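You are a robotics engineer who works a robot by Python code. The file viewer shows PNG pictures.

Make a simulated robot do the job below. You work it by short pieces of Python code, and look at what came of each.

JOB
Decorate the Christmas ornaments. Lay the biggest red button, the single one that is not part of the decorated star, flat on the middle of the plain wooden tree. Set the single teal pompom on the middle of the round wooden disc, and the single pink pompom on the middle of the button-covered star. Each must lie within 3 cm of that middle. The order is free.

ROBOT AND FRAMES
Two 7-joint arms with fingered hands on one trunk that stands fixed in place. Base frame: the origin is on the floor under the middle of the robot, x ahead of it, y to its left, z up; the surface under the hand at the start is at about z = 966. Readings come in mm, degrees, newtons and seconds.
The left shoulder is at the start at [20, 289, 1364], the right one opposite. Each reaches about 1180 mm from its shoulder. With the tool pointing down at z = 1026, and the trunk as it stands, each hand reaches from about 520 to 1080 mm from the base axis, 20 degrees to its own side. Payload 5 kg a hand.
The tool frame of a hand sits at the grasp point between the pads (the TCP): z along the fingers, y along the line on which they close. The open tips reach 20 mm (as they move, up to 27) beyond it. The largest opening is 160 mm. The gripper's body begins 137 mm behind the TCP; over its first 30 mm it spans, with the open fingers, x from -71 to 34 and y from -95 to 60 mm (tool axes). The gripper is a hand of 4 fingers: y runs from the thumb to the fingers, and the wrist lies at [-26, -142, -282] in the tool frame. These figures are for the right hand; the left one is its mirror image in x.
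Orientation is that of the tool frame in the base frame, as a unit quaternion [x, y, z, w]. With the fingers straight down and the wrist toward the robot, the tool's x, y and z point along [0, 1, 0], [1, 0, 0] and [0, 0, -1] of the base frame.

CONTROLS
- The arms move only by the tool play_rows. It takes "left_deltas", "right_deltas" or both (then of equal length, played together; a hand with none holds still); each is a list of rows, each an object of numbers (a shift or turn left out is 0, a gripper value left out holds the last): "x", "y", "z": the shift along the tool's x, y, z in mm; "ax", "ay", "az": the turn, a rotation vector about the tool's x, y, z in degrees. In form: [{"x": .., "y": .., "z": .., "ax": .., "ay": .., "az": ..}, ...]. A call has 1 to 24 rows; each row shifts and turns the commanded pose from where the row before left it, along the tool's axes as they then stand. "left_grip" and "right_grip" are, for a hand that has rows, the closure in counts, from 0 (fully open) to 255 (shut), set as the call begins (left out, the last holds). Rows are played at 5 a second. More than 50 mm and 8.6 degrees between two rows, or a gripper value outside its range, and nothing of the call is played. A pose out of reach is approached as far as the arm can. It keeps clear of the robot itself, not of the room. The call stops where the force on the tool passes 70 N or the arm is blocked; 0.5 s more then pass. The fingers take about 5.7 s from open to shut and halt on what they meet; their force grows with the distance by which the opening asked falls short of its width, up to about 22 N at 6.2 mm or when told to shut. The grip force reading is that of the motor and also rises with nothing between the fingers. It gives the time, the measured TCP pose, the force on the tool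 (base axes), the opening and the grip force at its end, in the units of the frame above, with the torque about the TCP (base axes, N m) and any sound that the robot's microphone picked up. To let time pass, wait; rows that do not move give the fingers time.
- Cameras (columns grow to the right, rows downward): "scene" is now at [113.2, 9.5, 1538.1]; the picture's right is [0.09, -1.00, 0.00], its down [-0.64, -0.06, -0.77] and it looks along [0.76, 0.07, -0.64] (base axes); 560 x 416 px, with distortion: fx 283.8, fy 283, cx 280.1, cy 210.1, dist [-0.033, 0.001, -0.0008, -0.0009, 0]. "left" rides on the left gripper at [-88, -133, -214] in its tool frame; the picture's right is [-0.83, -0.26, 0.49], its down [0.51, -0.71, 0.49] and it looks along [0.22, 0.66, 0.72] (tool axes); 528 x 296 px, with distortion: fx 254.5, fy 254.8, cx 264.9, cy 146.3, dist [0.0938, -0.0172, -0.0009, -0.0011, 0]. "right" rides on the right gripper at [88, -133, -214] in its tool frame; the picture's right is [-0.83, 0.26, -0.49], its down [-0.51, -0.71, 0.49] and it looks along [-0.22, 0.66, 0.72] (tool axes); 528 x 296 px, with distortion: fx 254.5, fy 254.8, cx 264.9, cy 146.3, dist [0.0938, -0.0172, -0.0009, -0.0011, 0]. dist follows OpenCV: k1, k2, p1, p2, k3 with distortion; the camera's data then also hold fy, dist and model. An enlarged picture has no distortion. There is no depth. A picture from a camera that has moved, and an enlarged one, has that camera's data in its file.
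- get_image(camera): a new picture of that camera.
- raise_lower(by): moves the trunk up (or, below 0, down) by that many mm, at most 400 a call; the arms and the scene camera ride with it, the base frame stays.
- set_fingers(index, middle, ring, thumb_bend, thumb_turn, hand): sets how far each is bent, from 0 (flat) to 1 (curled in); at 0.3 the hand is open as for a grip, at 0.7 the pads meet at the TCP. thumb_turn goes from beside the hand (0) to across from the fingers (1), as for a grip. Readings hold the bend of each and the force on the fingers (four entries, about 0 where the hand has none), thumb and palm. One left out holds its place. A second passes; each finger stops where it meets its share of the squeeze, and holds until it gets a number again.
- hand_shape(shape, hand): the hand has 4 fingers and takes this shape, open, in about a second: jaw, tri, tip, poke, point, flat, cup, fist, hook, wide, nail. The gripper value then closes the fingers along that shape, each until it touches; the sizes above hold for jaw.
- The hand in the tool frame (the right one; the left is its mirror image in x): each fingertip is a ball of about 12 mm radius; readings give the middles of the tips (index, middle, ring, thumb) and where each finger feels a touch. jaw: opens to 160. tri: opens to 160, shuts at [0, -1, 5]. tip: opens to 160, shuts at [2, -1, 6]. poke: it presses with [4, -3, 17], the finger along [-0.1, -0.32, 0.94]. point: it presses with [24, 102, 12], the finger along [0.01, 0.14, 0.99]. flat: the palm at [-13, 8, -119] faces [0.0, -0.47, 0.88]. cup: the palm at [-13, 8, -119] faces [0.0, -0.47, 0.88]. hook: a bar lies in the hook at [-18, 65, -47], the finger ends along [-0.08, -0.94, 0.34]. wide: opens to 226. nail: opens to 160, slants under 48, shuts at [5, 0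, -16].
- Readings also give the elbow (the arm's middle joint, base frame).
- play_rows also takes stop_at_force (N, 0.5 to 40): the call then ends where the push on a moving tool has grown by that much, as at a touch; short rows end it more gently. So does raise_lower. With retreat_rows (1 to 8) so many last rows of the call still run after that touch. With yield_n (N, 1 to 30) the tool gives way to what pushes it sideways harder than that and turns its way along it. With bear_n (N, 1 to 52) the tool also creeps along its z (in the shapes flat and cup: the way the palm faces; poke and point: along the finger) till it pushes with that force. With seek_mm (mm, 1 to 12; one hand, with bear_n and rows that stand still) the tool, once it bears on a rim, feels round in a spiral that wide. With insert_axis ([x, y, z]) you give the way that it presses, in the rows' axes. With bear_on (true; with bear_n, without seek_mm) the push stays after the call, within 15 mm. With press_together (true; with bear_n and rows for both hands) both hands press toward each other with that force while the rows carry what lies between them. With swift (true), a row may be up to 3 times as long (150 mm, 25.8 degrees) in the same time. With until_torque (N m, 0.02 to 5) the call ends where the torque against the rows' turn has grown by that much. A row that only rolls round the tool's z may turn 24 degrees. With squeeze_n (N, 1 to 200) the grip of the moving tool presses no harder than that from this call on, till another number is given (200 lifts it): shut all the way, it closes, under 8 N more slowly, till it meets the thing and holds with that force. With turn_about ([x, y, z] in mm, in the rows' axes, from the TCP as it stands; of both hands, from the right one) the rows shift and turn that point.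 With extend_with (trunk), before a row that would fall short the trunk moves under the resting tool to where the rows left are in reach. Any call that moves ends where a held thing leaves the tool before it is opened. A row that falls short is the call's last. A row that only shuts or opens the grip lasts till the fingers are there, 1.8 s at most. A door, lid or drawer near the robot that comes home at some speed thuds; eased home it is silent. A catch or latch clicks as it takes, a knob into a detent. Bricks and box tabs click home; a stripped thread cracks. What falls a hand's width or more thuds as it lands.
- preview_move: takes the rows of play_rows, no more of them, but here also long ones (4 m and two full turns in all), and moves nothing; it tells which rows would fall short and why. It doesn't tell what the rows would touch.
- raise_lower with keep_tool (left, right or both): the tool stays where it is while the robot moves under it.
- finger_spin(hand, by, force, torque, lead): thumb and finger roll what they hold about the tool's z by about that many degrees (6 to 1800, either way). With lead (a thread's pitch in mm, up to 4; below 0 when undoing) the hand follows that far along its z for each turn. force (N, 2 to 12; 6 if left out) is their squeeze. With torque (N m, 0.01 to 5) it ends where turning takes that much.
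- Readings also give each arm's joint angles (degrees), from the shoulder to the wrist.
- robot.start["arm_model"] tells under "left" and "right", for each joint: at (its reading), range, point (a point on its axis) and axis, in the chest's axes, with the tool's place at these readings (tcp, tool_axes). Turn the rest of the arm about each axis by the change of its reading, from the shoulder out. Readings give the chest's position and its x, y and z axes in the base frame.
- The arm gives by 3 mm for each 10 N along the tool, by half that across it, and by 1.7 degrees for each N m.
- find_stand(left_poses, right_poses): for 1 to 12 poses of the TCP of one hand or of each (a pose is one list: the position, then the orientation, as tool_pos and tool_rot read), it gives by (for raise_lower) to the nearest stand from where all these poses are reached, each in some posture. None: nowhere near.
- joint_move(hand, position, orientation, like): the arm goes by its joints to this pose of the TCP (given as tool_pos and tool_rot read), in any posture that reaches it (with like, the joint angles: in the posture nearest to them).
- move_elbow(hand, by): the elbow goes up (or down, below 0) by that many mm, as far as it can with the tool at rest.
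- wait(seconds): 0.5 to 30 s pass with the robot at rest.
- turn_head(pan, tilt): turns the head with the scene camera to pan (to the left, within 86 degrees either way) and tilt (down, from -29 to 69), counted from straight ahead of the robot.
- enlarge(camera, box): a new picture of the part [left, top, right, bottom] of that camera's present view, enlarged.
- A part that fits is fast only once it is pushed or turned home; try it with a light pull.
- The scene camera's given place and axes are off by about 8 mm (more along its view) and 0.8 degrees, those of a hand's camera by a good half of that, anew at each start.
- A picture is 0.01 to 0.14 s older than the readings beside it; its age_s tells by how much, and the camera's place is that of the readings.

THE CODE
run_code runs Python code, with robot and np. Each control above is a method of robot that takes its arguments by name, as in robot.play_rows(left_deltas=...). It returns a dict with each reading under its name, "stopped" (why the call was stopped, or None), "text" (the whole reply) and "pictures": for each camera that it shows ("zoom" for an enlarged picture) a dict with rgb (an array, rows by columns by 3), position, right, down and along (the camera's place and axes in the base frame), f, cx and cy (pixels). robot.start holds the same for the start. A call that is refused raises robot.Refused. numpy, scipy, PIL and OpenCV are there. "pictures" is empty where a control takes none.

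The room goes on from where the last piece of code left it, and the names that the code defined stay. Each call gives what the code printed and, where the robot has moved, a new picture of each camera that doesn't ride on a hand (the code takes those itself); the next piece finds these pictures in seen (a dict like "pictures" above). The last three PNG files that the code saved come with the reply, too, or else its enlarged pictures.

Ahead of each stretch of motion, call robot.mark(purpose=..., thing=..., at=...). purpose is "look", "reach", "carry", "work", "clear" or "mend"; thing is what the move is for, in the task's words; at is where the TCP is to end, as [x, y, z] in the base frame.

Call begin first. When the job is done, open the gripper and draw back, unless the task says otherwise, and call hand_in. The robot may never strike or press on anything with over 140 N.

Request:
begin()

```text
The code runs in /workdir/runs/start0.
time_s: 0.0
left_tool_pos: [567.6, 384.7, 1198.9]
left_tool_rot: [0.707, 0.707, -0.001, 0.0]
left_ft_force: [1.3, -0.2, -1.1]
left_wrist_torque: [0.02, -0.01, 0.02]
left_finger_gap: 159.5
left_finger_force: 0.1
left_shape: jaw
left_bend: [0.3, 0.3, 0.3, 0.3, 0.97]
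left_finger forces: [0.0, 0.0, 0.0, 0.1, 0.1, 0.0]
left_fingertips: [[-11.2, 91.5, 5.0], [18.6, 91.6, 5.9], [48.2, 93.1, 0.2], [0.3, -93.4, 3.2]]
left_joint angles: [169.7, 13.3, -11.5, 129.5, -7.2, -1.6, -10.3]
left_elbow: [129.0, 397.3, 1784.7]
right_tool_pos: [742.5, -297.1, 1259.1]
right_tool_rot: [0.707, 0.707, 0.0, 0.0]
right_ft_force: [0.5, -0.5, 0.0]
right_wrist_torque: [-0.01, 0.01, -0.05]
right_finger_gap: 159.4
right_finger_force: 0.1
right_shape: jaw
right_bend: [0.3, 0.3, 0.3, 0.3, 0.97]
right_finger forces: [0.0, 0.0, 0.0, 0.1, 0.0, 0.1]
right_fingertips: [[11.8, 91.4, 5.2], [-18.8, 91.7, 5.8], [-47.5, 92.4, 0.3], [0.3, -93.5, 3.0]]
right_joint angles: [155.7, 2.7, -2.1, 101.4, 1.9, -17.0, -5.2]
right_elbow: [236.1, -310.8, 1758.8]
trunk travel left (down, up): [-366.0, 324.0]
chest position: [8.8, 0.5, 1363.6]
chest axes: [[1.0, 0.0, -0.0065], [0.0, 1.0, -0.0007], [0.0065, 0.0007, 1.0]]
head pan, tilt: [5.1, 39.5]
at 0 s; pictures: scene
```

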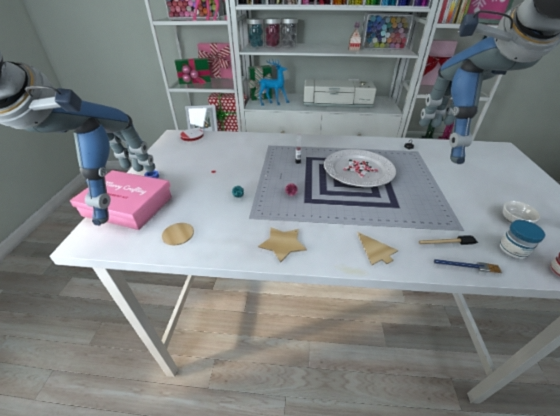

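```python
from PIL import Image
import cv2
def sv(p,name):
    Image.fromarray(p['rgb']).save(name)
print(robot.start.keys())
s=robot.start['pictures']['scene']
print({k:v for k,v in s.items() if k!='rgb'})
for i,b in enumerate([[140,120,340,280],[300,130,420,220],[330,200,560,300]]):
    r=robot.enlarge(camera='scene',box=b)
    p=r['pictures']['zoom']; print(p['rgb'].shape,{k:v for k,v in p.items() if k!='rgb'})
    sv(p,f'z{i}.png')
print(robot.start['arm_model'])
```

```text
dict_keys(['stopped', 'text', 'time_s', 'left_tool_pos', 'left_tool_rot', 'left_ft_force', 'left_wrist_torque', 'left_finger_gap', 'left_finger_force', 'left_shape', 'left_bend', 'left_finger forces', 'left_fingertips', 'left_joint angles', 'left_elbow', 'right_tool_pos', 'right_tool_rot', 'right_ft_force', 'right_wrist_torque', 'right_finger_gap', 'right_finger_force', 'right_shape', 'right_bend', 'right_finger forces', 'right_fingertips', 'right_joint angles', 'right_elbow', 'trunk travel left (down, up)', 'chest position', 'chest axes', 'head pan, tilt', 'pictures', 'arm_model'])
{'position': array([ 113.2,    9.5, 1538.1]), 'right': array([ 8.96e-02, -9.96e-01,  1.00e-04]), 'down': array([-0.6387, -0.0575, -0.7673]), 'along': array([ 0.7642,  0.0687, -0.6413]), 'f': 283.8, 'cx': 280.1, 'cy': 210.1, 'fy': 283.0, 'dist': array([-0.033 ,  0.001 , -0.0008, -0.0009,  0.    ]), 'model': 'radial', 'age_s': 0.084}
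(414, 560, 3) {'position': array([ 113.2,    9.5, 1538.1]), 'right': array([ 8.96e-02, -9.96e-01,  1.00e-04]), 'down': array([-0.6387, -0.0575, -0.7673]), 'along': array([ 0.7642,  0.0687, -0.6413]), 'f': 724.7, 'cx': 383.6, 'cy': 232.7, 'age_s': 0.084}
(414, 560, 3) {'position': array([ 113.2,    9.5, 1538.1]), 'right': array([ 8.96e-02, -9.96e-01,  1.00e-04]), 'down': array([-0.6387, -0.0575, -0.7673]), 'along': array([ 0.7642,  0.0687, -0.6413]), 'f': 1286.2, 'cx': -86.0, 'cy': 367.8, 'age_s': 0.084}
(414, 560, 3) {'position': array([ 113.2,    9.5, 1538.1]), 'right': array([ 8.96e-02, -9.96e-01,  1.00e-04]), 'down': array([-0.6387, -0.0575, -0.7673]), 'along': array([ 0.7642,  0.0687, -0.6413]), 'f': 657.3, 'cx': -115.8, 'cy': 109.6, 'age_s': 0.084}
{'left': {'at': [169.66, 13.25, -11.52, 129.47, -7.21, -1.55, -10.28], 'range': [[-66.0, 170.0], [-23.0, 147.0], [-147.0, 147.0], [2.0, 144.0], [-164.0, 164.0], [-115.0, 115.0], [-172.0, 172.0]], 'point': [[11.2, 207.3, 1.1], [11.2, 288.1, 1.2], [33.8, 318.8, 129.8], [119.7, 397.1, 422.6], [228.7, 408.1, 341.1], [406.1, 409.5, 123.5], [439.7, 409.5, 80.0]], 'axis': [[0.0, -1.0, -0.0007], [-0.9849, -0.0001, 0.1731], [-0.1685, -0.2286, -0.9588], [-0.2356, 0.9539, -0.186], [-0.6318, -0.0049, 0.7751], [0.1411, -0.984, 0.1088], [-0.6109, -0.0001, 0.7917]], 'slides': [False, False, False, False, False, False, False], 'tcp': [551.7, 383.2, -156.8], 'tool_axes': [[0.0001, 1.0, 0.0002], [0.9999, -0.0001, 0.0115], [0.0115, 0.0002, -0.9999]]}, 'right': {'at': [155.74, 2.69, -2.08, 101.36, 1.88, -17.05, -5.15], 'range': [[-66.0, 170.0], [-23.0, 147.0], [-147.0, 147.0], [2.0, 144.0], [-164.0, 164.0], [-115.0, 115.0], [-172.0, 172.0]], 'point': [[11.2, -209.2, 0.9], [11.2, -290.0, 0.8], [65.5, -296.4, 123.3], [223.7, -312.5, 395.2], [351.4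, -317.8, 347.0], [580.3, -325.1, 184.7], [613.9, -325.1, 141.2]], 'axis': [[0.0, -1.0, -0.0007], [0.9143, 0.0003, -0.405], [0.4045, -0.0476, 0.9133], [0.0522, 0.9982, 0.0289], [0.8155, -0.026, -0.5782], [-0.0711, -0.9959, -0.0556], [0.6113, 0.0005, -0.7914]], 'slides': [False, False, False, False, False, False, False], 'tcp': [726.1, -298.5, -95.5], 'tool_axes': [[0.0001, 1.0, 0.0007], [0.9999, -0.0001, 0.0119], [0.0119, 0.0007, -0.9999]]}}
at 0 s; pictures: z0.png, z1.png, z2.png
```

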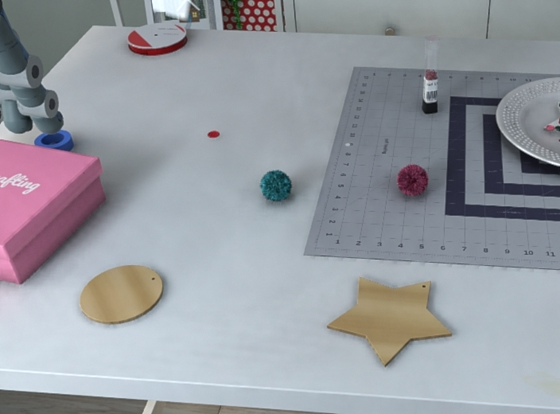

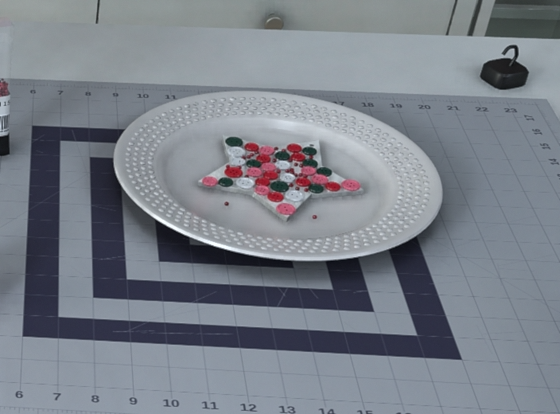

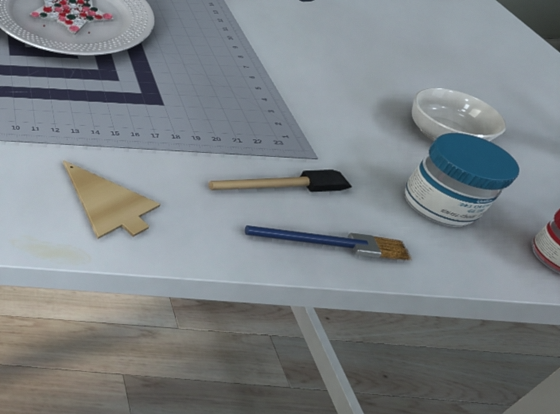

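```python
def ray(p,u,v):
    f=p['f']; fy=p.get('fy',f)
    if 'dist' in p and p['dist'] is not None:
        K=np.array([[f,0,p['cx']],[0,fy,p['cy']],[0,0,1.]])
        x,y=cv2.undistortPoints(np.array([[[u,v]]],float),K,np.array(p['dist'],float))[0,0]
    else:
        x=(u-p['cx'])/f;y=(v-p['cy'])/fy
    d=np.array(p['along'])+x*np.array(p['right'])+y*np.array(p['down'])
    return np.array(p['position'],float),d/np.linalg.norm(d)
def hit(p,u,v,z=966):
    o,d=ray(p,u,v); return o+d*(z-o[2])/d[2]
def proj(p,P):
    d=np.array(P,float)-np.array(p['position'])
    c=np.array([d@p['right'],d@p['down'],d@p['along']])
    f=p['f']; fy=p.get('fy',f)
    K=np.array([[f,0,p['cx']],[0,fy,p['cy']],[0,0,1.]])
    dist=np.array(p['dist'],float) if 'dist' in p else np.zeros(5)
    return cv2.projectPoints(c[None],np.zeros(3),np.zeros(3),K,dist)[0][0,0]
np.set_printoptions(precision=1,suppress=True)
Z={}
for n,b in dict(btn=[188,153,238,190],pom=[222,165,312,215],tree=[342,225,412,275]).items():
    Z[n]=robot.enlarge(camera='scene',box=b)['pictures']['zoom']; sv(Z[n],n+'.png')
for n,(u,v) in dict(btn=(213.5,172),teal=(238,192),pink=(292,189),disc=(178,234),tree=(378,250),star=(360,167)).items():
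    print(n,hit(s,u,v))
```

```text
btn [995.2 339.8 966. ]
teal [878.  222.2 966. ]
pink [912.1  40.1 966. ]
disc [661.9 352.4 966. ]
tree [ 650.6 -207.9  966. ]
star [1081.6 -213.3  966. ]
at 0 s; pictures: btn.png, pom.png, tree.png
```

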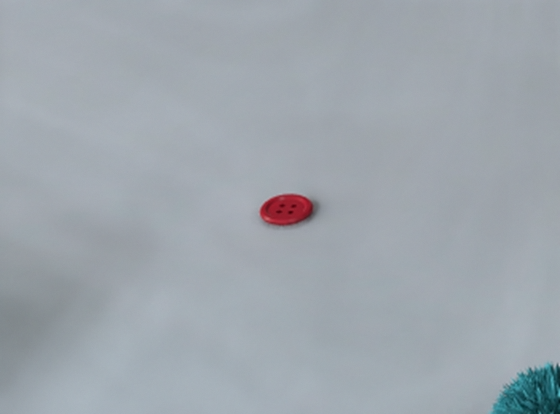

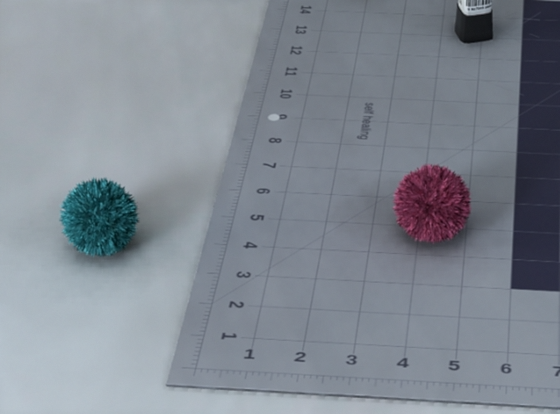

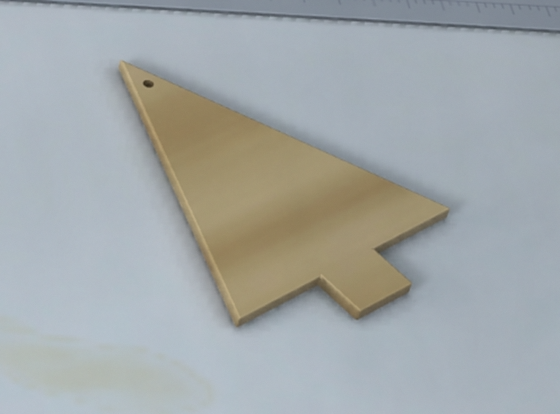

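```python
L0=robot.get_image(camera='left')['pictures']['left']; R0=robot.get_image(camera='right')['pictures']['right']
def sv2(p,name,k=2):
    im=Image.fromarray(p['rgb']); im.resize((im.width*k,im.height*k),Image.BICUBIC).save(name)
sv2(L0,'L0.png'); sv2(R0,'R0.png')
for p in (L0,R0): print({k:v for k,v in p.items() if k!='rgb'})
```

```text
{'position': array([ 434.3,  295.4, 1412.3]), 'right': array([-0.3, -0.8, -0.5]), 'down': array([-0.7,  0.5, -0.5]), 'along': array([ 0.7,  0.2, -0.7]), 'f': 254.5, 'cx': 264.9, 'cy': 146.3, 'fy': 254.8, 'dist': array([ 0.1, -0. , -0. , -0. ,  0. ]), 'model': 'radial', 'age_s': 0.099}
{'position': array([ 609.9, -207.3, 1471. ]), 'right': array([ 0.3, -0.8,  0.5]), 'down': array([-0.7, -0.5, -0.5]), 'along': array([ 0.7, -0.2, -0.7]), 'f': 254.5, 'cx': 264.9, 'cy': 146.3, 'fy': 254.8, 'dist': array([ 0.1, -0. , -0. , -0. ,  0. ]), 'model': 'radial', 'age_s': 0.11}
at 0 s; pictures: L0.png, R0.png
```

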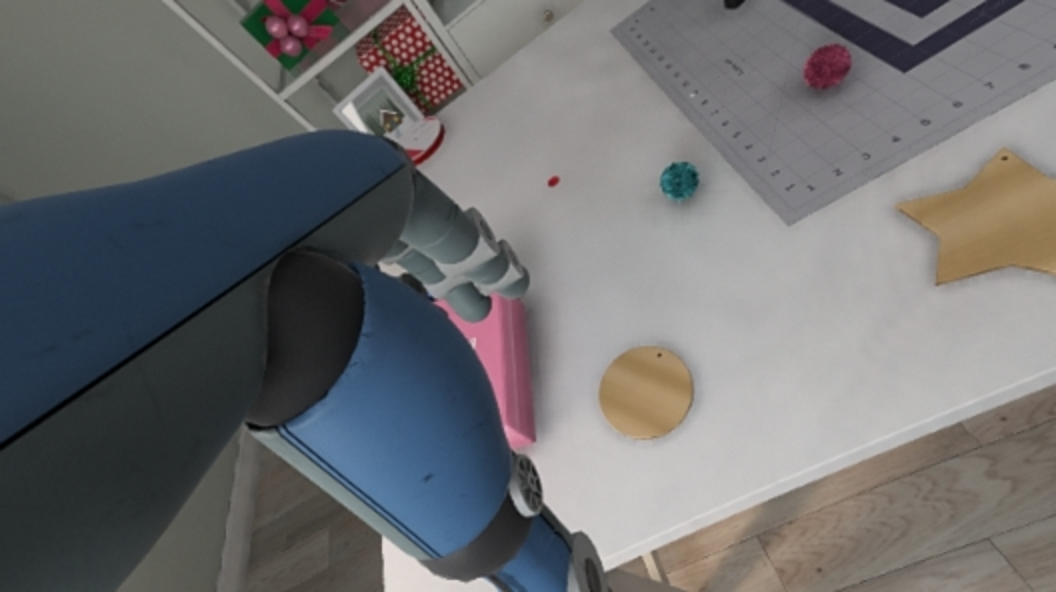

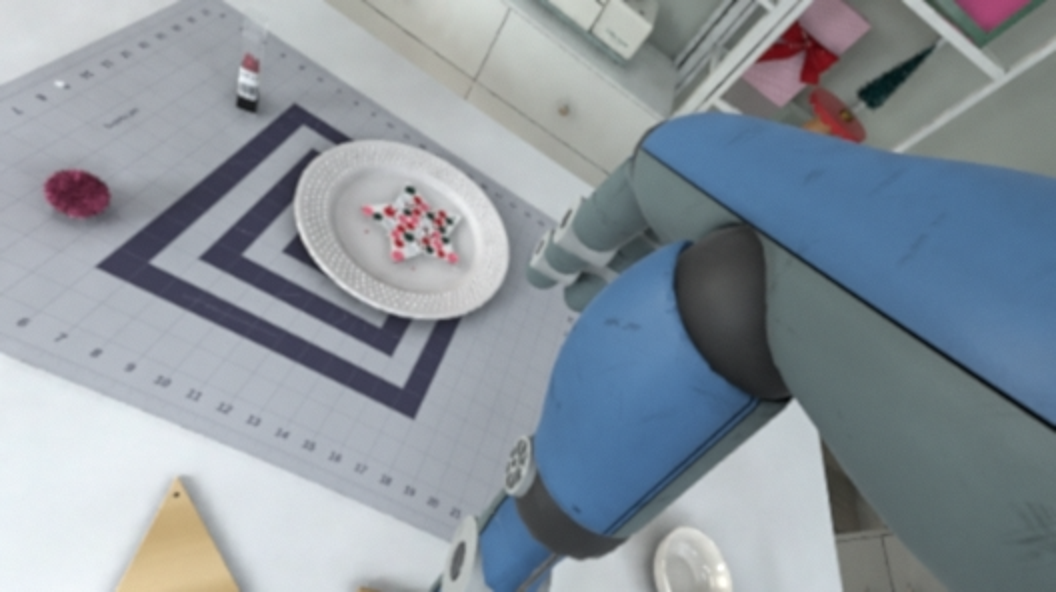

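```python
def zoom(cam,u,v,w=70):
    if cam=='scene': h=w*416/560; W,H=560,416
    else: h=w*296/528; W,H=528,296
    l=min(max(u-w/2,0),W-w); t=min(max(v-h/2,0),H-h)
    return robot.enlarge(camera=cam,box=[int(round(l)),int(round(t)),int(round(l+w)),int(round(t+h))])['pictures']['zoom']
def tri(*rs):
    A=np.zeros((3,3));b=np.zeros(3)
    for o,d in rs:
        M=np.eye(3)-np.outer(d,d);A+=M;b+=M@o
    P=np.linalg.solve(A,b)
    return P,[round(float(np.linalg.norm(np.cross(P-o,d))),1) for o,d in rs]
def mont(ps,name,cols=2):
    h=max(p['rgb'].shape[0] for p in ps); w=max(p['rgb'].shape[1] for p in ps)
    rows=(len(ps)+cols-1)//cols
    M=np.zeros((h*rows,w*cols,3),np.uint8)
    for i,p in enumerate(ps):
        a=p['rgb']; M[(i//cols)*h:(i//cols)*h+a.shape[0],(i%cols)*w:(i%cols)*w+a.shape[1]]=a
    Image.fromarray(M).save(name); print('tile',w,h)
Z['Lbtn']=zoom('left',276,91,88);Z['Lteal']=zoom('left',340,91,88);Z['Lpink']=zoom('left',414,34,88);Z['Ldisc']=zoom('left',323,196,110)
mont([Z[k] for k in('Lbtn','Lteal','Lpink','Ldisc')],'a.png')
Z['Rpink']=zoom('right',44,97,88);Z['Rstar']=zoom('right',207,113,88)
mont([Z[k] for k in('Rpink','Rstar')],'b.png')
Z['disc']=zoom('scene',178,234,70);Z['star']=zoom('scene',360,167,70)
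mont([Z[k] for k in('disc','star')],'c.png')
```

```text
tile 528 296
tile 528 296
tile 560 414
at 0 s; pictures: a.png, b.png, c.png
```

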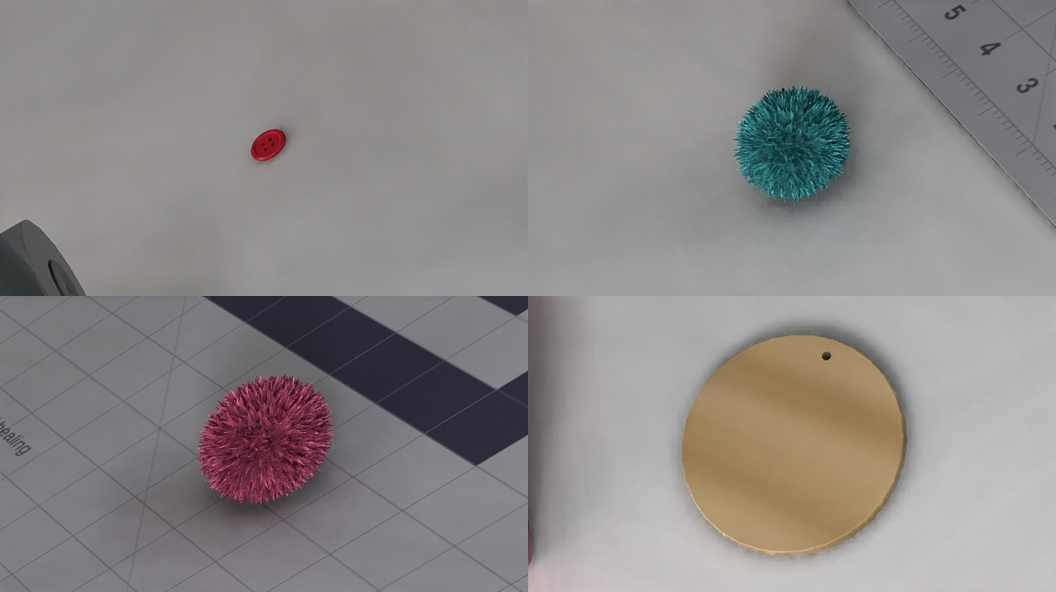

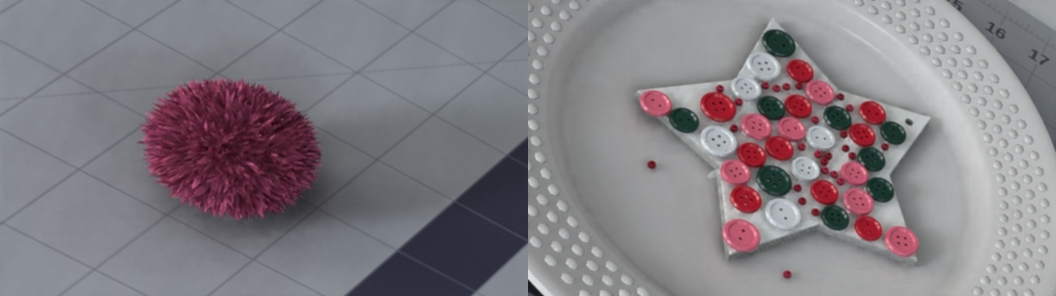

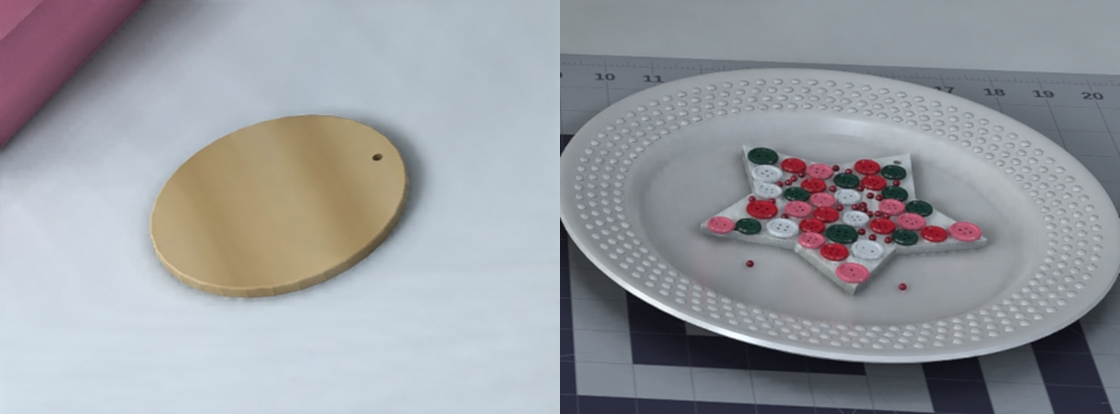

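```python
print('btn',tri(ray(Z['btn'],286.5,208.5),ray(Z['Lbtn'],268.5,144.5)), hit(Z['btn'],286.5,208.5,969),hit(Z['Lbtn'],268.5,144.5,969))
print('teal',tri(ray(Z['pom'],100,217),ray(Z['Lteal'],792.5-528,144)),hit(Z['Lteal'],792.5-528,144,986))
print('pink',tri(ray(Z['pom'],432,203),ray(Z['Lpink'],266,439-296),ray(Z['Rpink'],232,149)), tri(ray(Z['Lpink'],266,439-296),ray(Z['Rpink'],232,149)))
print('disc',tri(ray(Z['disc'],278,201),ray(Z['Ldisc'],793-528,443-296)))
print('hole',tri(ray(Z['disc'],377,157),ray(Z['Ldisc'],826-528,356-296)))
sp=[(743-560,145),(910-560,152),(986-560,239),(853-560,290),(700-560,225)]
rp=[(772-528,19),(929-528,116),(916-528,260),(727-528,255),(638-528,91)]
pts=[]
for a,b in zip(sp,rp):
    t=tri(ray(Z['star'],*a),ray(Z['Rstar'],*b));print(t);pts.append(t[0])
print(np.mean(pts,0))
tp=[(122,62),(448,209),(375,249),(410,285),(358,314),(322,276),(238,319)]
T=np.array([hit(Z['tree'],*a,972) for a in tp]);print(T)
print('treehole',tri(ray(Z['tree'],148,84),ray(R0,88,247)))
m=cv2.moments(T[:,:2].astype(np.float32));print(m['m10']/m['m00'],m['m01']/m['m00'],(T[0]+(T[3]+T[4])/2)/2)
print('btn size',np.linalg.norm(hit(Z['btn'],260,211)-hit(Z['btn'],313,207)))
print('pom',77/Z['pom']['f']*((np.array([880,40,988])-s['position'])@s['along']))
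print('disc',np.linalg.norm(hit(Z['Ldisc'],683-528,450-296,972)-hit(Z['Ldisc'],904-528,437-296,972)))
print('mat corner',tri(ray(Z['pom'],166,385),ray(L0,395,112.5)))
```

```text
btn (array([1001.5,  343.3,  960.8]), [2.7, 2.7]) [993.3 338.6 969. ] [987.3 343.2 969. ]
teal (array([855.2, 217.2, 981.2]), [3.0, 3.0]) [846.8 219.7 986. ]
pink (array([865. ,  46.2, 998.3]), [6.2, 3.6, 5.1]) (array([864.7,  49.9, 998.5]), [2.8, 2.8])
disc (array([655.8, 353.2, 971.4]), [3.4, 3.4])
hole (array([683.9, 326.6, 968.6]), [3.4, 3.4])
(array([1078.4, -156.4, 1004.7]), [6.4, 6.4])
(array([1077.8, -233.3, 1005.4]), [7.6, 7.6])
(array([1010.1, -257.7,  999.8]), [7.6, 7.6])
(array([ 965.6, -193.7,  997.7]), [7.0, 7.0])
(array([1010.8, -131.5, 1000. ]), [6.2, 6.2])
[1028.5 -194.5 1001.5]
[[ 710.4 -158.6  972. ]
 [ 648.3 -259.9  972. ]
 [ 628.  -231.7  972. ]
 [ 613.3 -239.9  972. ]
 [ 599.5 -220.6  972. ]
 [ 614.6 -212.   972. ]
 [ 594.  -181.7  972. ]]
treehole (array([ 692.4, -157.3,  983.3]), [6.9, 6.9])
648.1142147511152 -202.0400000070497 [ 658.4 -194.4  972. ]
btn size 17.653165476016074
pom 41.05312748909162
disc 88.1232942855886
mat corner (array([741.6, 162.7, 967.2]), [2.6, 2.6])
at 0 s; pictures: none, as the robot has not moved
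```

```python
from scipy.spatial.transform import Rotation as Ro, Slerp
Rd=np.array([[0,1,0],[1,0,0],[0,0,-1.]]).T
def Ryaw(a): return Ro.from_euler('z',a,degrees=True).as_matrix()@Rd
def pose(P,yaw): return list(map(float,P))+list(map(float,Ro.from_matrix(Ryaw(yaw)).as_quat()))
print(robot.find_stand(left_poses=[pose([992,341,955],0),pose([992,341,1060],0),pose([652,-198,960],-35),pose([850,219,990],-5),pose([655,353,995],0)],right_poses=[pose([875,45,992],15),pose([1035,-195,1015],8),pose([1035,-195,1100],8)])['text'])
state={}
def upd(r):
    global last; last=r
    for h in('left','right'):
        if h+'_tool_pos' in r:
            state[h]=(np.array(r[h+'_tool_pos'],float),Ro.from_quat(r[h+'_tool_rot']).as_matrix())
    return r
upd(robot.start)
cmd={h:state[h] for h in state}
def rows_from(P0,R0,Ps,Rs):
    rows=[];P,R=P0,R0
    for Pn,Rn in zip(Ps,Rs):
        d=R.T@(Pn-P);a=Ro.from_matrix(R.T@Rn).as_rotvec(degrees=True)
        rows.append(dict(zip(['x','y','z','ax','ay','az'],[round(float(v),3) for v in (*d,*a)])));P,R=Pn,Rn
    return rows
def path(h,ctrl,R1=None,n=None,vmax=40,start=None,ease=True):
    # Bezier through control points, eased
    P0,R0=start or state[h]
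    C=np.array([P0]+[np.array(c,float) for c in ctrl]); R1=R0 if R1 is None else R1
    from math import comb
    t=np.linspace(0,1,400);k=len(C)-1
    B=sum(comb(k,i)*((1-t)**(k-i)*t**i)[:,None]*C[i] for i in range(k+1))
    sl=np.r_[0,np.cumsum(np.linalg.norm(np.diff(B,axis=0),axis=1))]
    ang=np.degrees(Ro.from_matrix(R0.T@R1).magnitude())
    if n is None: n=int(min(24,max(2,np.ceil(1.5*sl[-1]/vmax),np.ceil(1.5*ang/7))))
    u=np.arange(1,n+1)/n; e=u*u*(3-2*u) if ease else u
    Ps=np.array([np.interp(e*sl[-1],sl,B[:,j]) for j in range(3)]).T
    Rs=Slerp([0,1],Ro.from_matrix([R0,R1]))(np.clip(e,0,1)).as_matrix()
    return rows_from(P0,R0,Ps,Rs)
def show(r,h):
    print('stopped:',r['stopped'],'t',r.get('time_s'))
    for k in r:
        if k.startswith(h) or 'sound' in k: print(' ',k,r[k])
for h,P,y in(('right',[875,45,992],15),('right',[1035,-195,1015],8),('left',[992,341,955],0),('left',[652,-198,960],-35)):
    print(h,P,robot.preview_move(**{h+'_deltas':path(h,[P],Ryaw(y))})['text'])
```

```text
by: None
right [875, 45, 992] every row is in reach
right fingertips at the last pose, as now bent (base frame): [[958.0, 78.0, 987.0], [967.0, 50.0, 986.0], [976.0, 22.0, 992.0], [784.0, 20.0, 989.0]]
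right [1035, -195, 1015] right hand would fall short: row 14, 15 (row 14: the arm is stretched; short by 15.0 mm and 0.0 degrees; no clear posture reaches the last pose from here; it does with the tool turned by [4.0, -30.0, 0.0] degrees about the base axes; with extend_with the robot looks for a place from which the rows are in reach)
right fingertips at the last pose, as now bent (base frame): [[1122.0, -172.0, 1010.0], [1127.0, -202.0, 1009.0], [1132.0, -230.0, 1015.0], [941.0, -209.0, 1012.0]]
left [992, 341, 955] every row is in reach
left fingertips at the last pose, as now bent (base frame): [[1081.0, 329.0, 951.0], [1082.0, 359.0, 950.0], [1083.0, 388.0, 956.0], [897.0, 340.0, 953.0]]
left [652, -198, 960] every row is in reach
left fingertips at the last pose, as now bent (base frame): [[719.0, -259.0, 955.0], [737.0, -235.0, 954.0], [754.0, -212.0, 960.0], [574.0, -145.0, 957.0]]
at 0 s; pictures: scene
```

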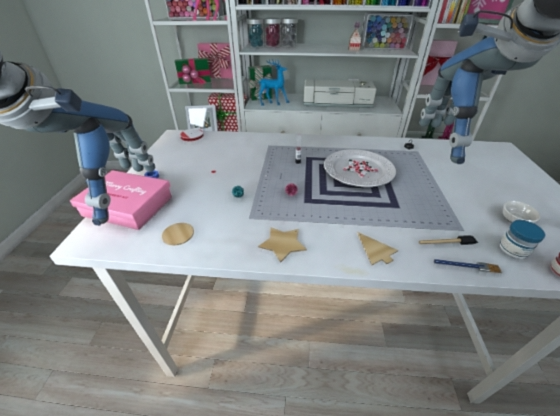

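```python
def Ryl(yaw,lean=0): return Ro.from_euler('z',yaw,degrees=True).as_matrix()@Ro.from_euler('y',-lean,degrees=True).as_matrix()@Rd
for h,P,y,l in(('right',[1035,-195,1015],0,6),('right',[1035,-195,1015],5,10),('right',[1050,-195,1015],5,10),('right',[1065,-195,1015],5,10),('right',[1035,-195,1080],5,10),('left',[1005,341,950],0,0),('left',[1020,341,950],0,0),('left',[1020,341,950],10,0),('left',[1030,341,950],10,0)):
    print(h,P,y,l,robot.preview_move(**{h+'_deltas':path(h,[P],Ryl(y,l))})['text'].split('\n')[0])
```

```text
right [1035, -195, 1015] 0 6 every row is in reach
right [1035, -195, 1015] 5 10 every row is in reach
right [1050, -195, 1015] 5 10 every row is in reach
right [1065, -195, 1015] 5 10 every row is in reach
right [1035, -195, 1080] 5 10 every row is in reach
left [1005, 341, 950] 0 0 every row is in reach
left [1020, 341, 950] 0 0 left hand would fall short: row 19, 20 (row 19: the arm is stretched; short by 3.0 mm and 0.0 degrees; the last pose is in reach with the trunk moved by -50.0 mm; with extend_with the robot looks for a place from which the rows are in reach)
left [1020, 341, 950] 10 0 every row is in reach
left [1030, 341, 950] 10 0 left hand would fall short: row 19, 20 (row 19: the arm is stretched; short by 9.0 mm and 0.0 degrees; no clear posture reaches the last pose from here; it does with the tool turned by [5.0, -30.0, 0.0] degrees about the base axes; with extend_with the robot looks for a place from which the rows are in reach)
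at 0 s; pictures: scene
```

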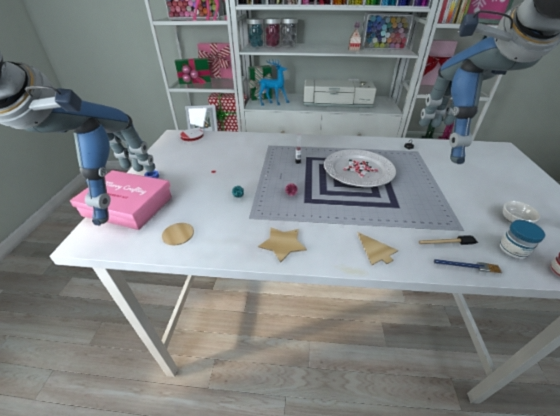

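```python
robot.mark(purpose='reach',thing='pink pompom',at=[875,45,993])
r=upd(robot.hand_shape(shape='tri',hand='right'))
r=upd(robot.play_rows(right_deltas=path('right',[[870,30,1200],[875,45,1070]],Ryl(15,0)),right_grip=130))
show(r,'right')
R1=robot.get_image(camera='right')['pictures']['right'];sv2(R1,'R1.png')
```

```text
stopped: None t 5.5
  right_tool_pos [873.5, 44.4, 1072.2]
  right_tool_rot [0.61, 0.792, 0.001, -0.001]
  right_ft_force [0.2, -0.1, 0.2]
  right_wrist_torque [0.01, -0.02, -0.01]
  right_finger_gap 78.0
  right_finger_force 0.0
  right_shape tri
  right_bend [0.5, 0.51, 0.95, 0.51, 1.0]
  right_finger forces [0.0, 0.0, 0.0, 0.1, 0.0, 0.1]
  right_fingertips [[15.2, 51.1, 6.3], [-14.7, 51.2, 6.1], [-45.5, -10.6, -86.6], [0.2, -53.2, 5.1]]
  right_joint angles [123.1, -20.8, 5.8, 65.3, 4.8, -18.5, 3.8]
  right_elbow [388.3, -127.2, 1563.7]
  right joints allow a turn about the tool's z of [0.0, -60.0]
at 6 s; pictures: scene, R1.png
```

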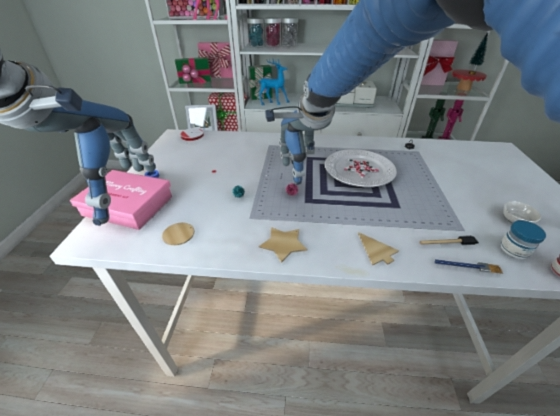

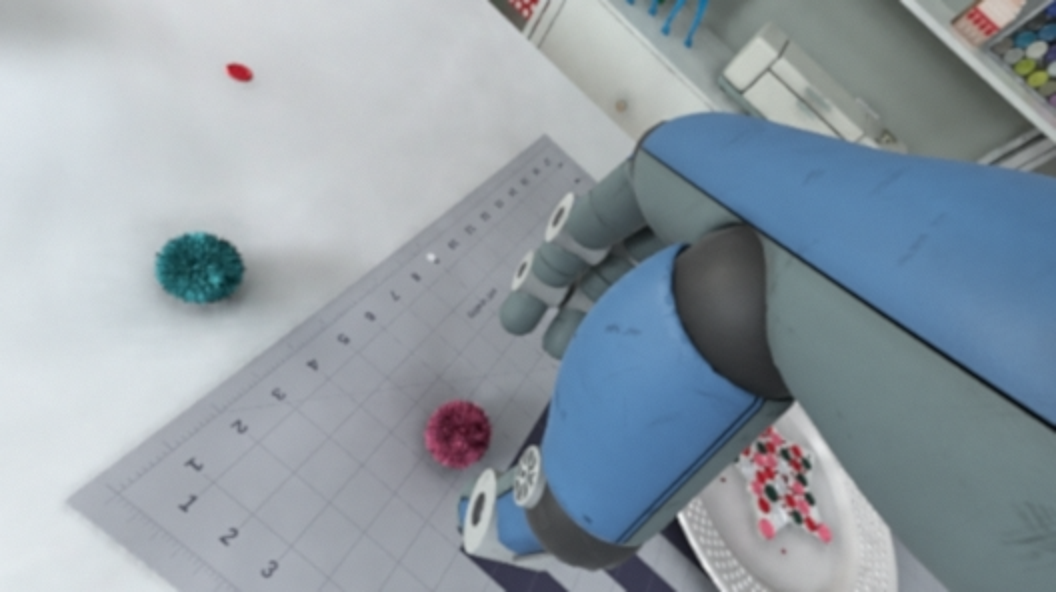

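```python
Z['R1btn']=zoom('right',120,36,88);Z['R1teal']=zoom('right',100,134,100);Z['R1pink']=zoom('right',229,217,88);Z['R1star']=zoom('right',392,245,130);Z['R1tip']=zoom('right',250,148,130);Z['R1cor']=zoom('right',44,250,88)
mont([Z[k] for k in('R1btn','R1teal','R1pink','R1star','R1tip','R1cor')],'a.png')
r1=r
P,R=state['right']
for t in r['right_fingertips']: print(proj(Z['R1tip'],P+R@np.array(t))+[0,592], proj(R1,P+R@np.array(t))*2)
print(hit(R1,229,217,987))
```

```text
tile 528 296
[331.6 790.7] [533.7 320.8]
[418.1 841.8] [576.1 345.9]
[751.4 970.1] [742.7 410.7]
[ 268.5 1176.8] [502.4 513.2]
[876.4  57.3 987. ]
at 6 s; pictures: a.png
```

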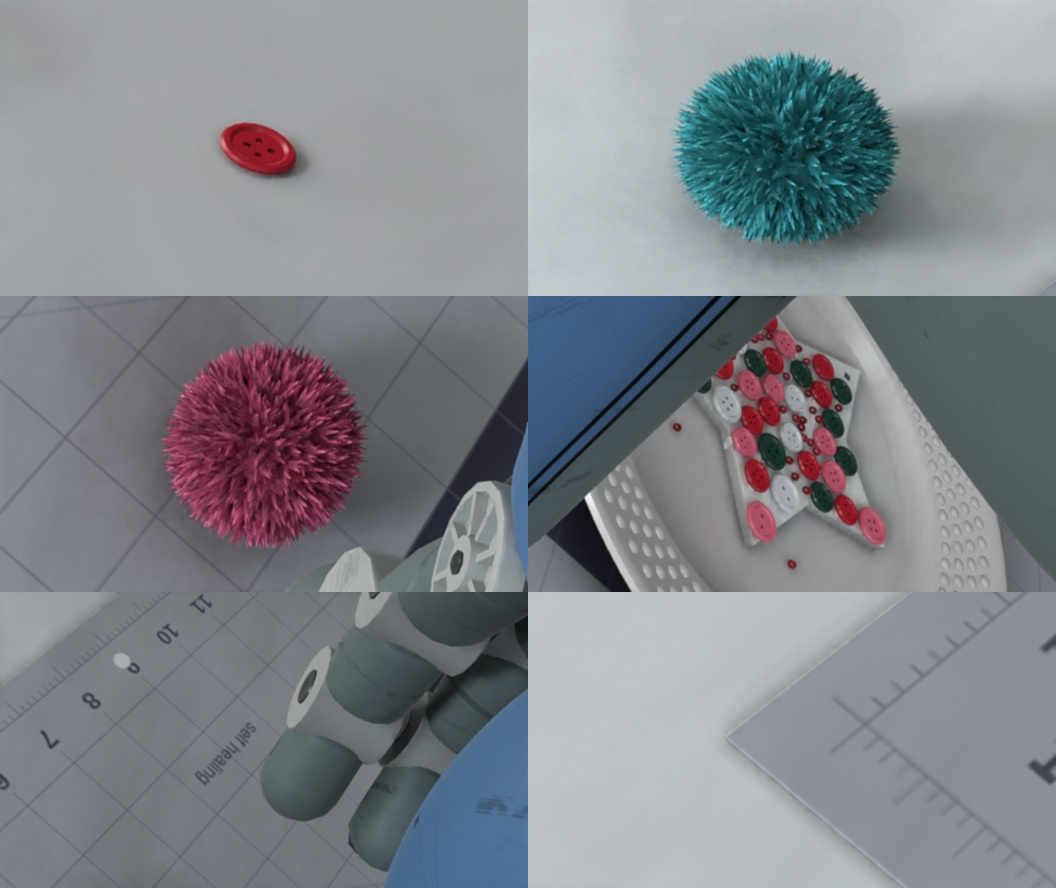

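```python
from scipy.optimize import least_squares
obs=[] # (cam, pic, point name or xyz, u,v, sigma px)
def O(cam,p,n,u,v,sg=1.5): obs.append((cam,p,n,u,v,sg))
O('scene',Z['btn'],'btn',286.5,208.5);O('left',Z['Lbtn'],'btn',268.5,144.5);O('right',Z['R1btn'],'btn',258.5,147)
O('scene',Z['pom'],'teal',100,217,2.5);O('left',Z['Lteal'],'teal',264.5,144,2.5);O('right',Z['R1teal'],'teal',786-528,148,3)
O('scene',Z['pom'],'pink',432,203,2.5);O('left',Z['Lpink'],'pink',266,143,2.5);O('right',Z['Rpink'],'pink',232,149,3);O('right',Z['R1pink'],'pink',264,444-296,3)
O('scene',Z['disc'],'disc',278,201,3);O('left',Z['Ldisc'],'disc',265,147,4)
O('scene',Z['disc'],'dhole',377,157);O('left',Z['Ldisc'],'dhole',298,60)
for i,(a,b) in enumerate(zip(sp,rp)): O('scene',Z['star'],f's{i}',*a,2);O('right',Z['Rstar'],f's{i}',*b,2)
O('right',Z['R1star'],'s1',860-528,368-296,2);O('right',Z['R1star'],'s2',885-528,545-296,2);O('right',Z['R1star'],'s3',752-528,544-296,2)
O('scene',Z['star'],'b1',750-560,264);O('right',Z['Rstar'],'b1',651.5-528,164.5);O('right',Z['R1star'],'b1',677-528,427-296)
O('scene',Z['star'],'b2',902.5-560,287);O('right',Z['Rstar'],'b2',787-528,274.5);O('right',Z['R1star'],'b2',792-528,564-296)
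O('scene',Z['pom'],'cor',166,385);O('left',L0,'cor',395,112.5,1);O('right',Z['R1cor'],'cor',727-528,738-592)
O('scene',Z['pom'],'mh',274,117.5);O('left',L0,'mh',346,47,1);O('right',Z['R1tip'],'mh',122,661-592);O('right',R0,'mh',30,42,1)
O('scene',Z['tree'],'thole',148,84);O('right',R0,'thole',88,247,1)
P,R=state['right']
O('right',Z['R1tip'],P+R@np.array(r1['right_fingertips'][0]),302,780-592,5)
O('right',Z['R1tip'],P+R@np.array(r1['right_fingertips'][1]),388,832-592,6)
cams=['scene','left','right']; zprior={'btn':(969,2),'cor':(968,2),'mh':(967,2)}
def corr(p,c):
    M=np.array([p['right'],p['down'],p['along']]).T
    M2=M@Ro.from_rotvec(c[3:],degrees=True).as_matrix()
    q=dict(p);q['position']=np.array(p['position'])+M@c[:3];q['right'],q['down'],q['along']=M2.T
    return q
def BA(verbose=True):
    global CAL,PT
    names=sorted({o[2] for o in obs if isinstance(o[2],str)})
    x0=np.r_[np.zeros(18),np.concatenate([tri(*[ray(o[1],o[3],o[4]) for o in obs if isinstance(o[2],str) and o[2]==n])[0] for n in names])]
    def res(x):
        out=[]
        for cam,p,n,u,v,sg in obs:
            k=cams.index(cam)
            X=x[18+3*names.index(n):][:3] if isinstance(n,str) else n
            out+=list((proj(corr(p,x[6*k:6*k+6]),X)-[u,v])/np.hypot(sg,p['f']*0.001))
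        out+=list(x[:18]/np.array([5,5,8,.5,.5,.5]+[3,3,4.5,.3,.3,.3]*2))
        for n,(z,sg) in zprior.items(): out.append((x[18+3*names.index(n)+2]-z)/sg)
        return np.array(out)
    sol=least_squares(res,x0,x_scale='jac');x=sol.x
    sd=np.sqrt(np.diag(np.linalg.inv(sol.jac.T@sol.jac)))
    CAL={c:x[6*k:6*k+6] for k,c in enumerate(cams)};PT={n:x[18+3*i:][:3] for i,n in enumerate(names)}
    print('rms',np.sqrt(np.mean(sol.fun**2)),'max',np.abs(sol.fun).max(),np.argmax(np.abs(sol.fun))//2,len(obs))
    for c in cams: print(c,np.round(CAL[c],2).tolist())
    if verbose:
        for i,n in enumerate(names): print(n,PT[n],sd[18+3*i:][:3])
BA()
print('star',np.mean([PT[f's{i}'] for i in range(5)],0))
q=corr(Z['R1pink'],CAL['right']);print('pom dia',200/q['f']*np.linalg.norm(PT['pink']-q['position']))
```

```text
rms 0.4141036533891574 max 1.8842229453126311 50 44
scene [-3.57, 0.14, -0.53, 0.14, -0.35, 0.09]
left [-3.43, -1.57, 2.82, 0.11, -0.47, -0.0]
right [5.65, 3.25, -0.17, 0.05, 0.38, 0.43]
b1 [1012.2 -152.5  976.5] [2.4 1.6 2.2]
b2 [ 998.4 -220.1  976.4] [2.4 1.6 2.2]
btn [999.5 350.8 968.6] [2.2 1.8 1.6]
cor [746.7 170.9 967.8] [1.6 1.1 1.5]
dhole [687.4 334.4 970.5] [3.1 1.7 4. ]
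disc [659.7 361.2 972.5] [4.  2.5 5.2]
mh [988.  149.8 968.1] [2.2 1.3 1.6]
pink [878.6  50.2 989.6] [1.9 1.2 1.9]
s0 [1115.8 -158.1  980.5] [5.  1.8 4. ]
s1 [1115.3 -239.   981.2] [3.  1.9 2.6]
s2 [1037.6 -263.3  980.3] [2.7 1.8 2.5]
s3 [ 989.4 -196.2  979.5] [2.4 1.6 2.3]
s4 [1040.2 -131.5  979. ] [3.9 1.7 3.5]
teal [854.8 225.5 987. ] [1.9 1.3 2.1]
thole [ 699.8 -157.3  973.5] [2.3 1.6 2.9]
star [1059.7 -197.6  980.1]
pom dia 44.07131184325483
at 6 s; pictures: none, as the robot has not moved
```

```python
robot.mark(purpose='reach',thing='pink pompom',at=[879,50,993])
cmd['right']=(np.array([875,45,1070.]),Ryl(15,0))
def go(h,ctrl,R=None,n=None,vmax=40,ease=True,extra=0,**kw):
    R=cmd[h][1] if R is None else R
    rows=path(h,ctrl,R,n=n,vmax=vmax,start=cmd[h],ease=ease)+[{'x':0}]*extra
    if 'grip' in kw: kw[h+'_grip']=kw.pop('grip')
    r=upd(robot.play_rows(**{h+'_deltas':rows},**kw))
    cmd[h]=(np.array(ctrl[-1],float),R) if r['stopped'] is None else state[h]
    return r
r=go('right',[[879,50,1040],[879,50,993]],n=6);show(r,'right')
R2=robot.get_image(camera='right')['pictures']['right'];sv2(R2,'R2.png')
```

```text
stopped: None t 7.4
  right_tool_pos [876.6, 50.5, 995.7]
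  right_tool_rot [0.609, 0.793, 0.0, -0.001]
  right_ft_force [0.2, -0.6, -0.5]
  right_wrist_torque [-0.04, 0.02, 0.03]
  right_finger_gap 78.0
  right_finger_force 0.1
  right_shape tri
  right_bend [0.5, 0.51, 0.95, 0.51, 1.0]
  right_finger forces [0.0, 0.0, 0.1, 0.0, 0.0, 0.0]
  right_fingertips [[15.2, 51.1, 6.3], [-14.7, 51.2, 6.1], [-45.5, -10.6, -86.6], [0.2, -53.2, 5.1]]
  right_joint angles [115.7, -22.2, 3.4, 62.4, 4.4, -14.4, 4.8]
  right_elbow [408.1, -120.3, 1514.3]
  right joints allow a turn about the tool's z of [0.0, -50.0]
at 7 s; pictures: scene, R2.png
```

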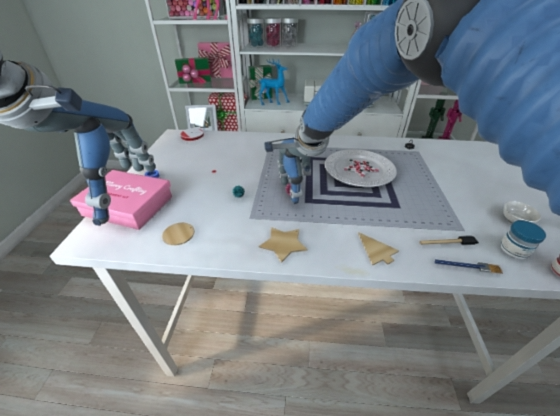

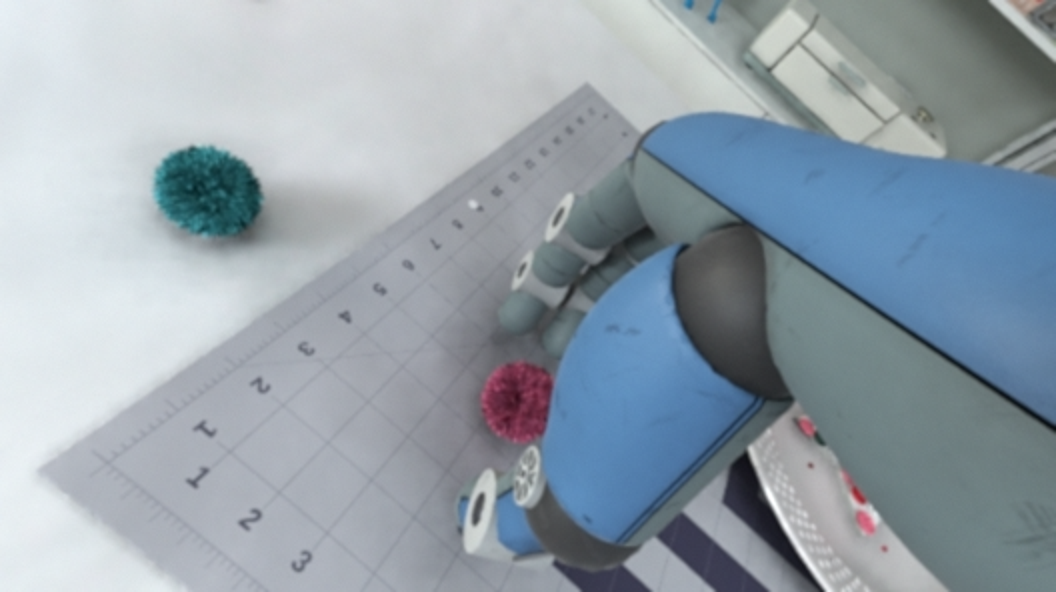

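```python
print(proj(corr(R2,CAL['right']),PT['pink'])*2)
r=go('right',[[879,50,991.5]],n=2,extra=6,grip=255,squeeze_n=4);show(r,'right')
R3=robot.get_image(camera='right')['pictures']['right'];sv2(R3,'R3.png')
```

```text
[519.8 398.2]
stopped: None t 11.0
  right_tool_pos [878.2, 50.6, 993.9]
  right_tool_rot [0.609, 0.793, 0.0, -0.001]
  right_ft_force [0.4, 0.4, -0.3]
  right_mean force [-0.03, -0.27, 0.01]
  right_wrist_torque [-0.02, 0.0, 0.0]
  right_finger_gap 27.6
  right_finger_force 3.1
  right_shape tri
  right_bend [0.65, 0.64, 0.98, 0.62, 1.0]
  right_finger forces [0.9, 1.2, 0.1, 0.0, 1.7, 0.1]
  right_fingertips [[15.4, 23.3, 5.9], [-14.9, 24.5, 6.8], [-44.9, -9.0, -95.3], [0.0, -29.9, 5.1]]
  right_touch [[6.5, 16.5, 8.2], [-8.1, 16.8, 8.0], None, [0.8, -17.7, 3.1]]
  right_joint angles [115.5, -22.2, 3.3, 62.1, 4.4, -14.5, 4.8]
  right_elbow [407.9, -117.7, 1513.4]
  right joints allow a turn about the tool's z of [0.0, -50.0]
at 11 s; pictures: scene, R3.png
```

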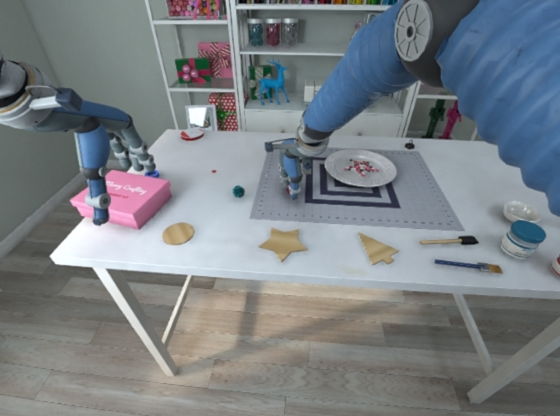

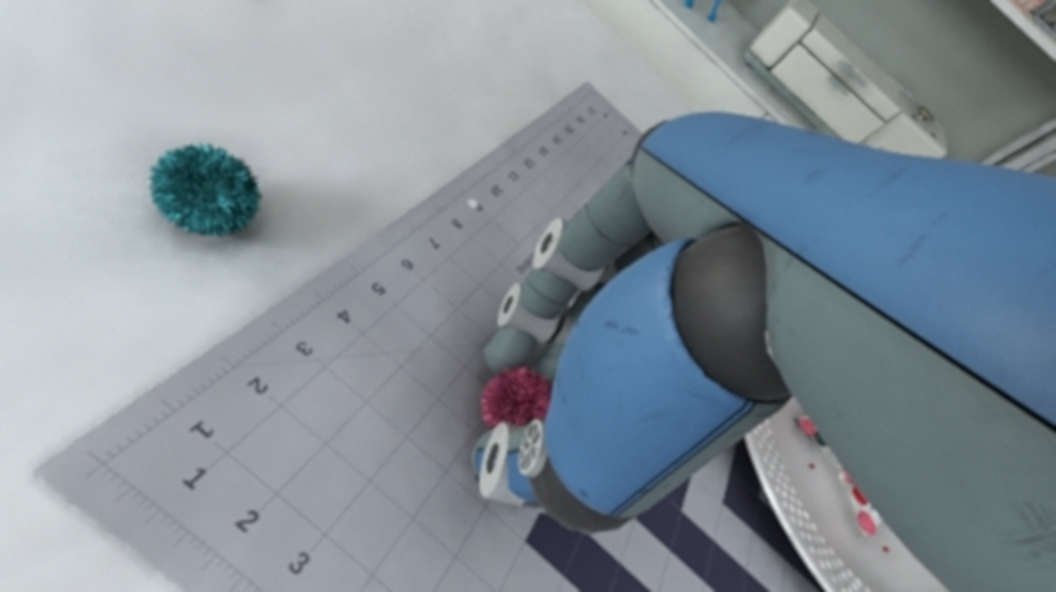

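```python
ctrl=[[879,50,1110],[1020,-170,1100],[1056,-197,1045]]
for lean in (10,12,14):
    t=robot.preview_move(right_deltas=path('right',ctrl,Ryl(3,lean),start=cmd['right']))['text'];print(lean,t)
    if t.startswith('every'): break
if t.startswith('every'):
    robot.mark(purpose='carry',thing='pink pompom',at=[1059,-198,1010])
    r=go('right',ctrl,Ryl(3,lean));show(r,'right')
    R4=robot.get_image(camera='right')['pictures']['right'];sv2(R4,'R4.png')
    Z['star2']=zoom('scene',360,160,90);sv(Z['star2'],'a.png')
```

```text
10 every row is in reach
right fingertips at the last pose, as now bent (base frame): [[1078.0, -180.0, 1045.0], [1082.0, -210.0, 1044.0], [1031.0, -243.0, 1138.0], [1026.0, -198.0, 1037.0]]
stopped: None t 15.2
  right_tool_pos [1054.5, -196.0, 1046.4]
  right_tool_rot [0.686, 0.722, 0.062, 0.057]
  right_ft_force [-1.0, 0.1, -0.3]
  right_wrist_torque [-0.01, -0.04, -0.02]
  right_finger_gap 25.7
  right_finger_force 3.0
  right_shape tri
  right_bend [0.65, 0.64, 0.99, 0.63, 1.0]
  right_finger forces [0.8, 1.7, 0.0, 0.1, 2.6, 0.1]
  right_fingertips [[16.0, 22.4, 6.4], [-16.4, 24.1, 5.9], [-45.8, -9.2, -96.2], [-0.6, -29.1, 3.7]]
  right_touch [[7.1, 13.9, 7.0], [-8.7, 15.7, 6.9], None, [0.8, -16.9, 4.0]]
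  right_joint angles [103.0, -4.2, -1.0, 35.2, 2.2, -20.7, 0.1]
  right_elbow [460.5, -256.3, 1431.5]
  right joints allow a turn about the tool's z of [30.0, -10.0]
at 15 s; pictures: scene, R4.png, a.png
```

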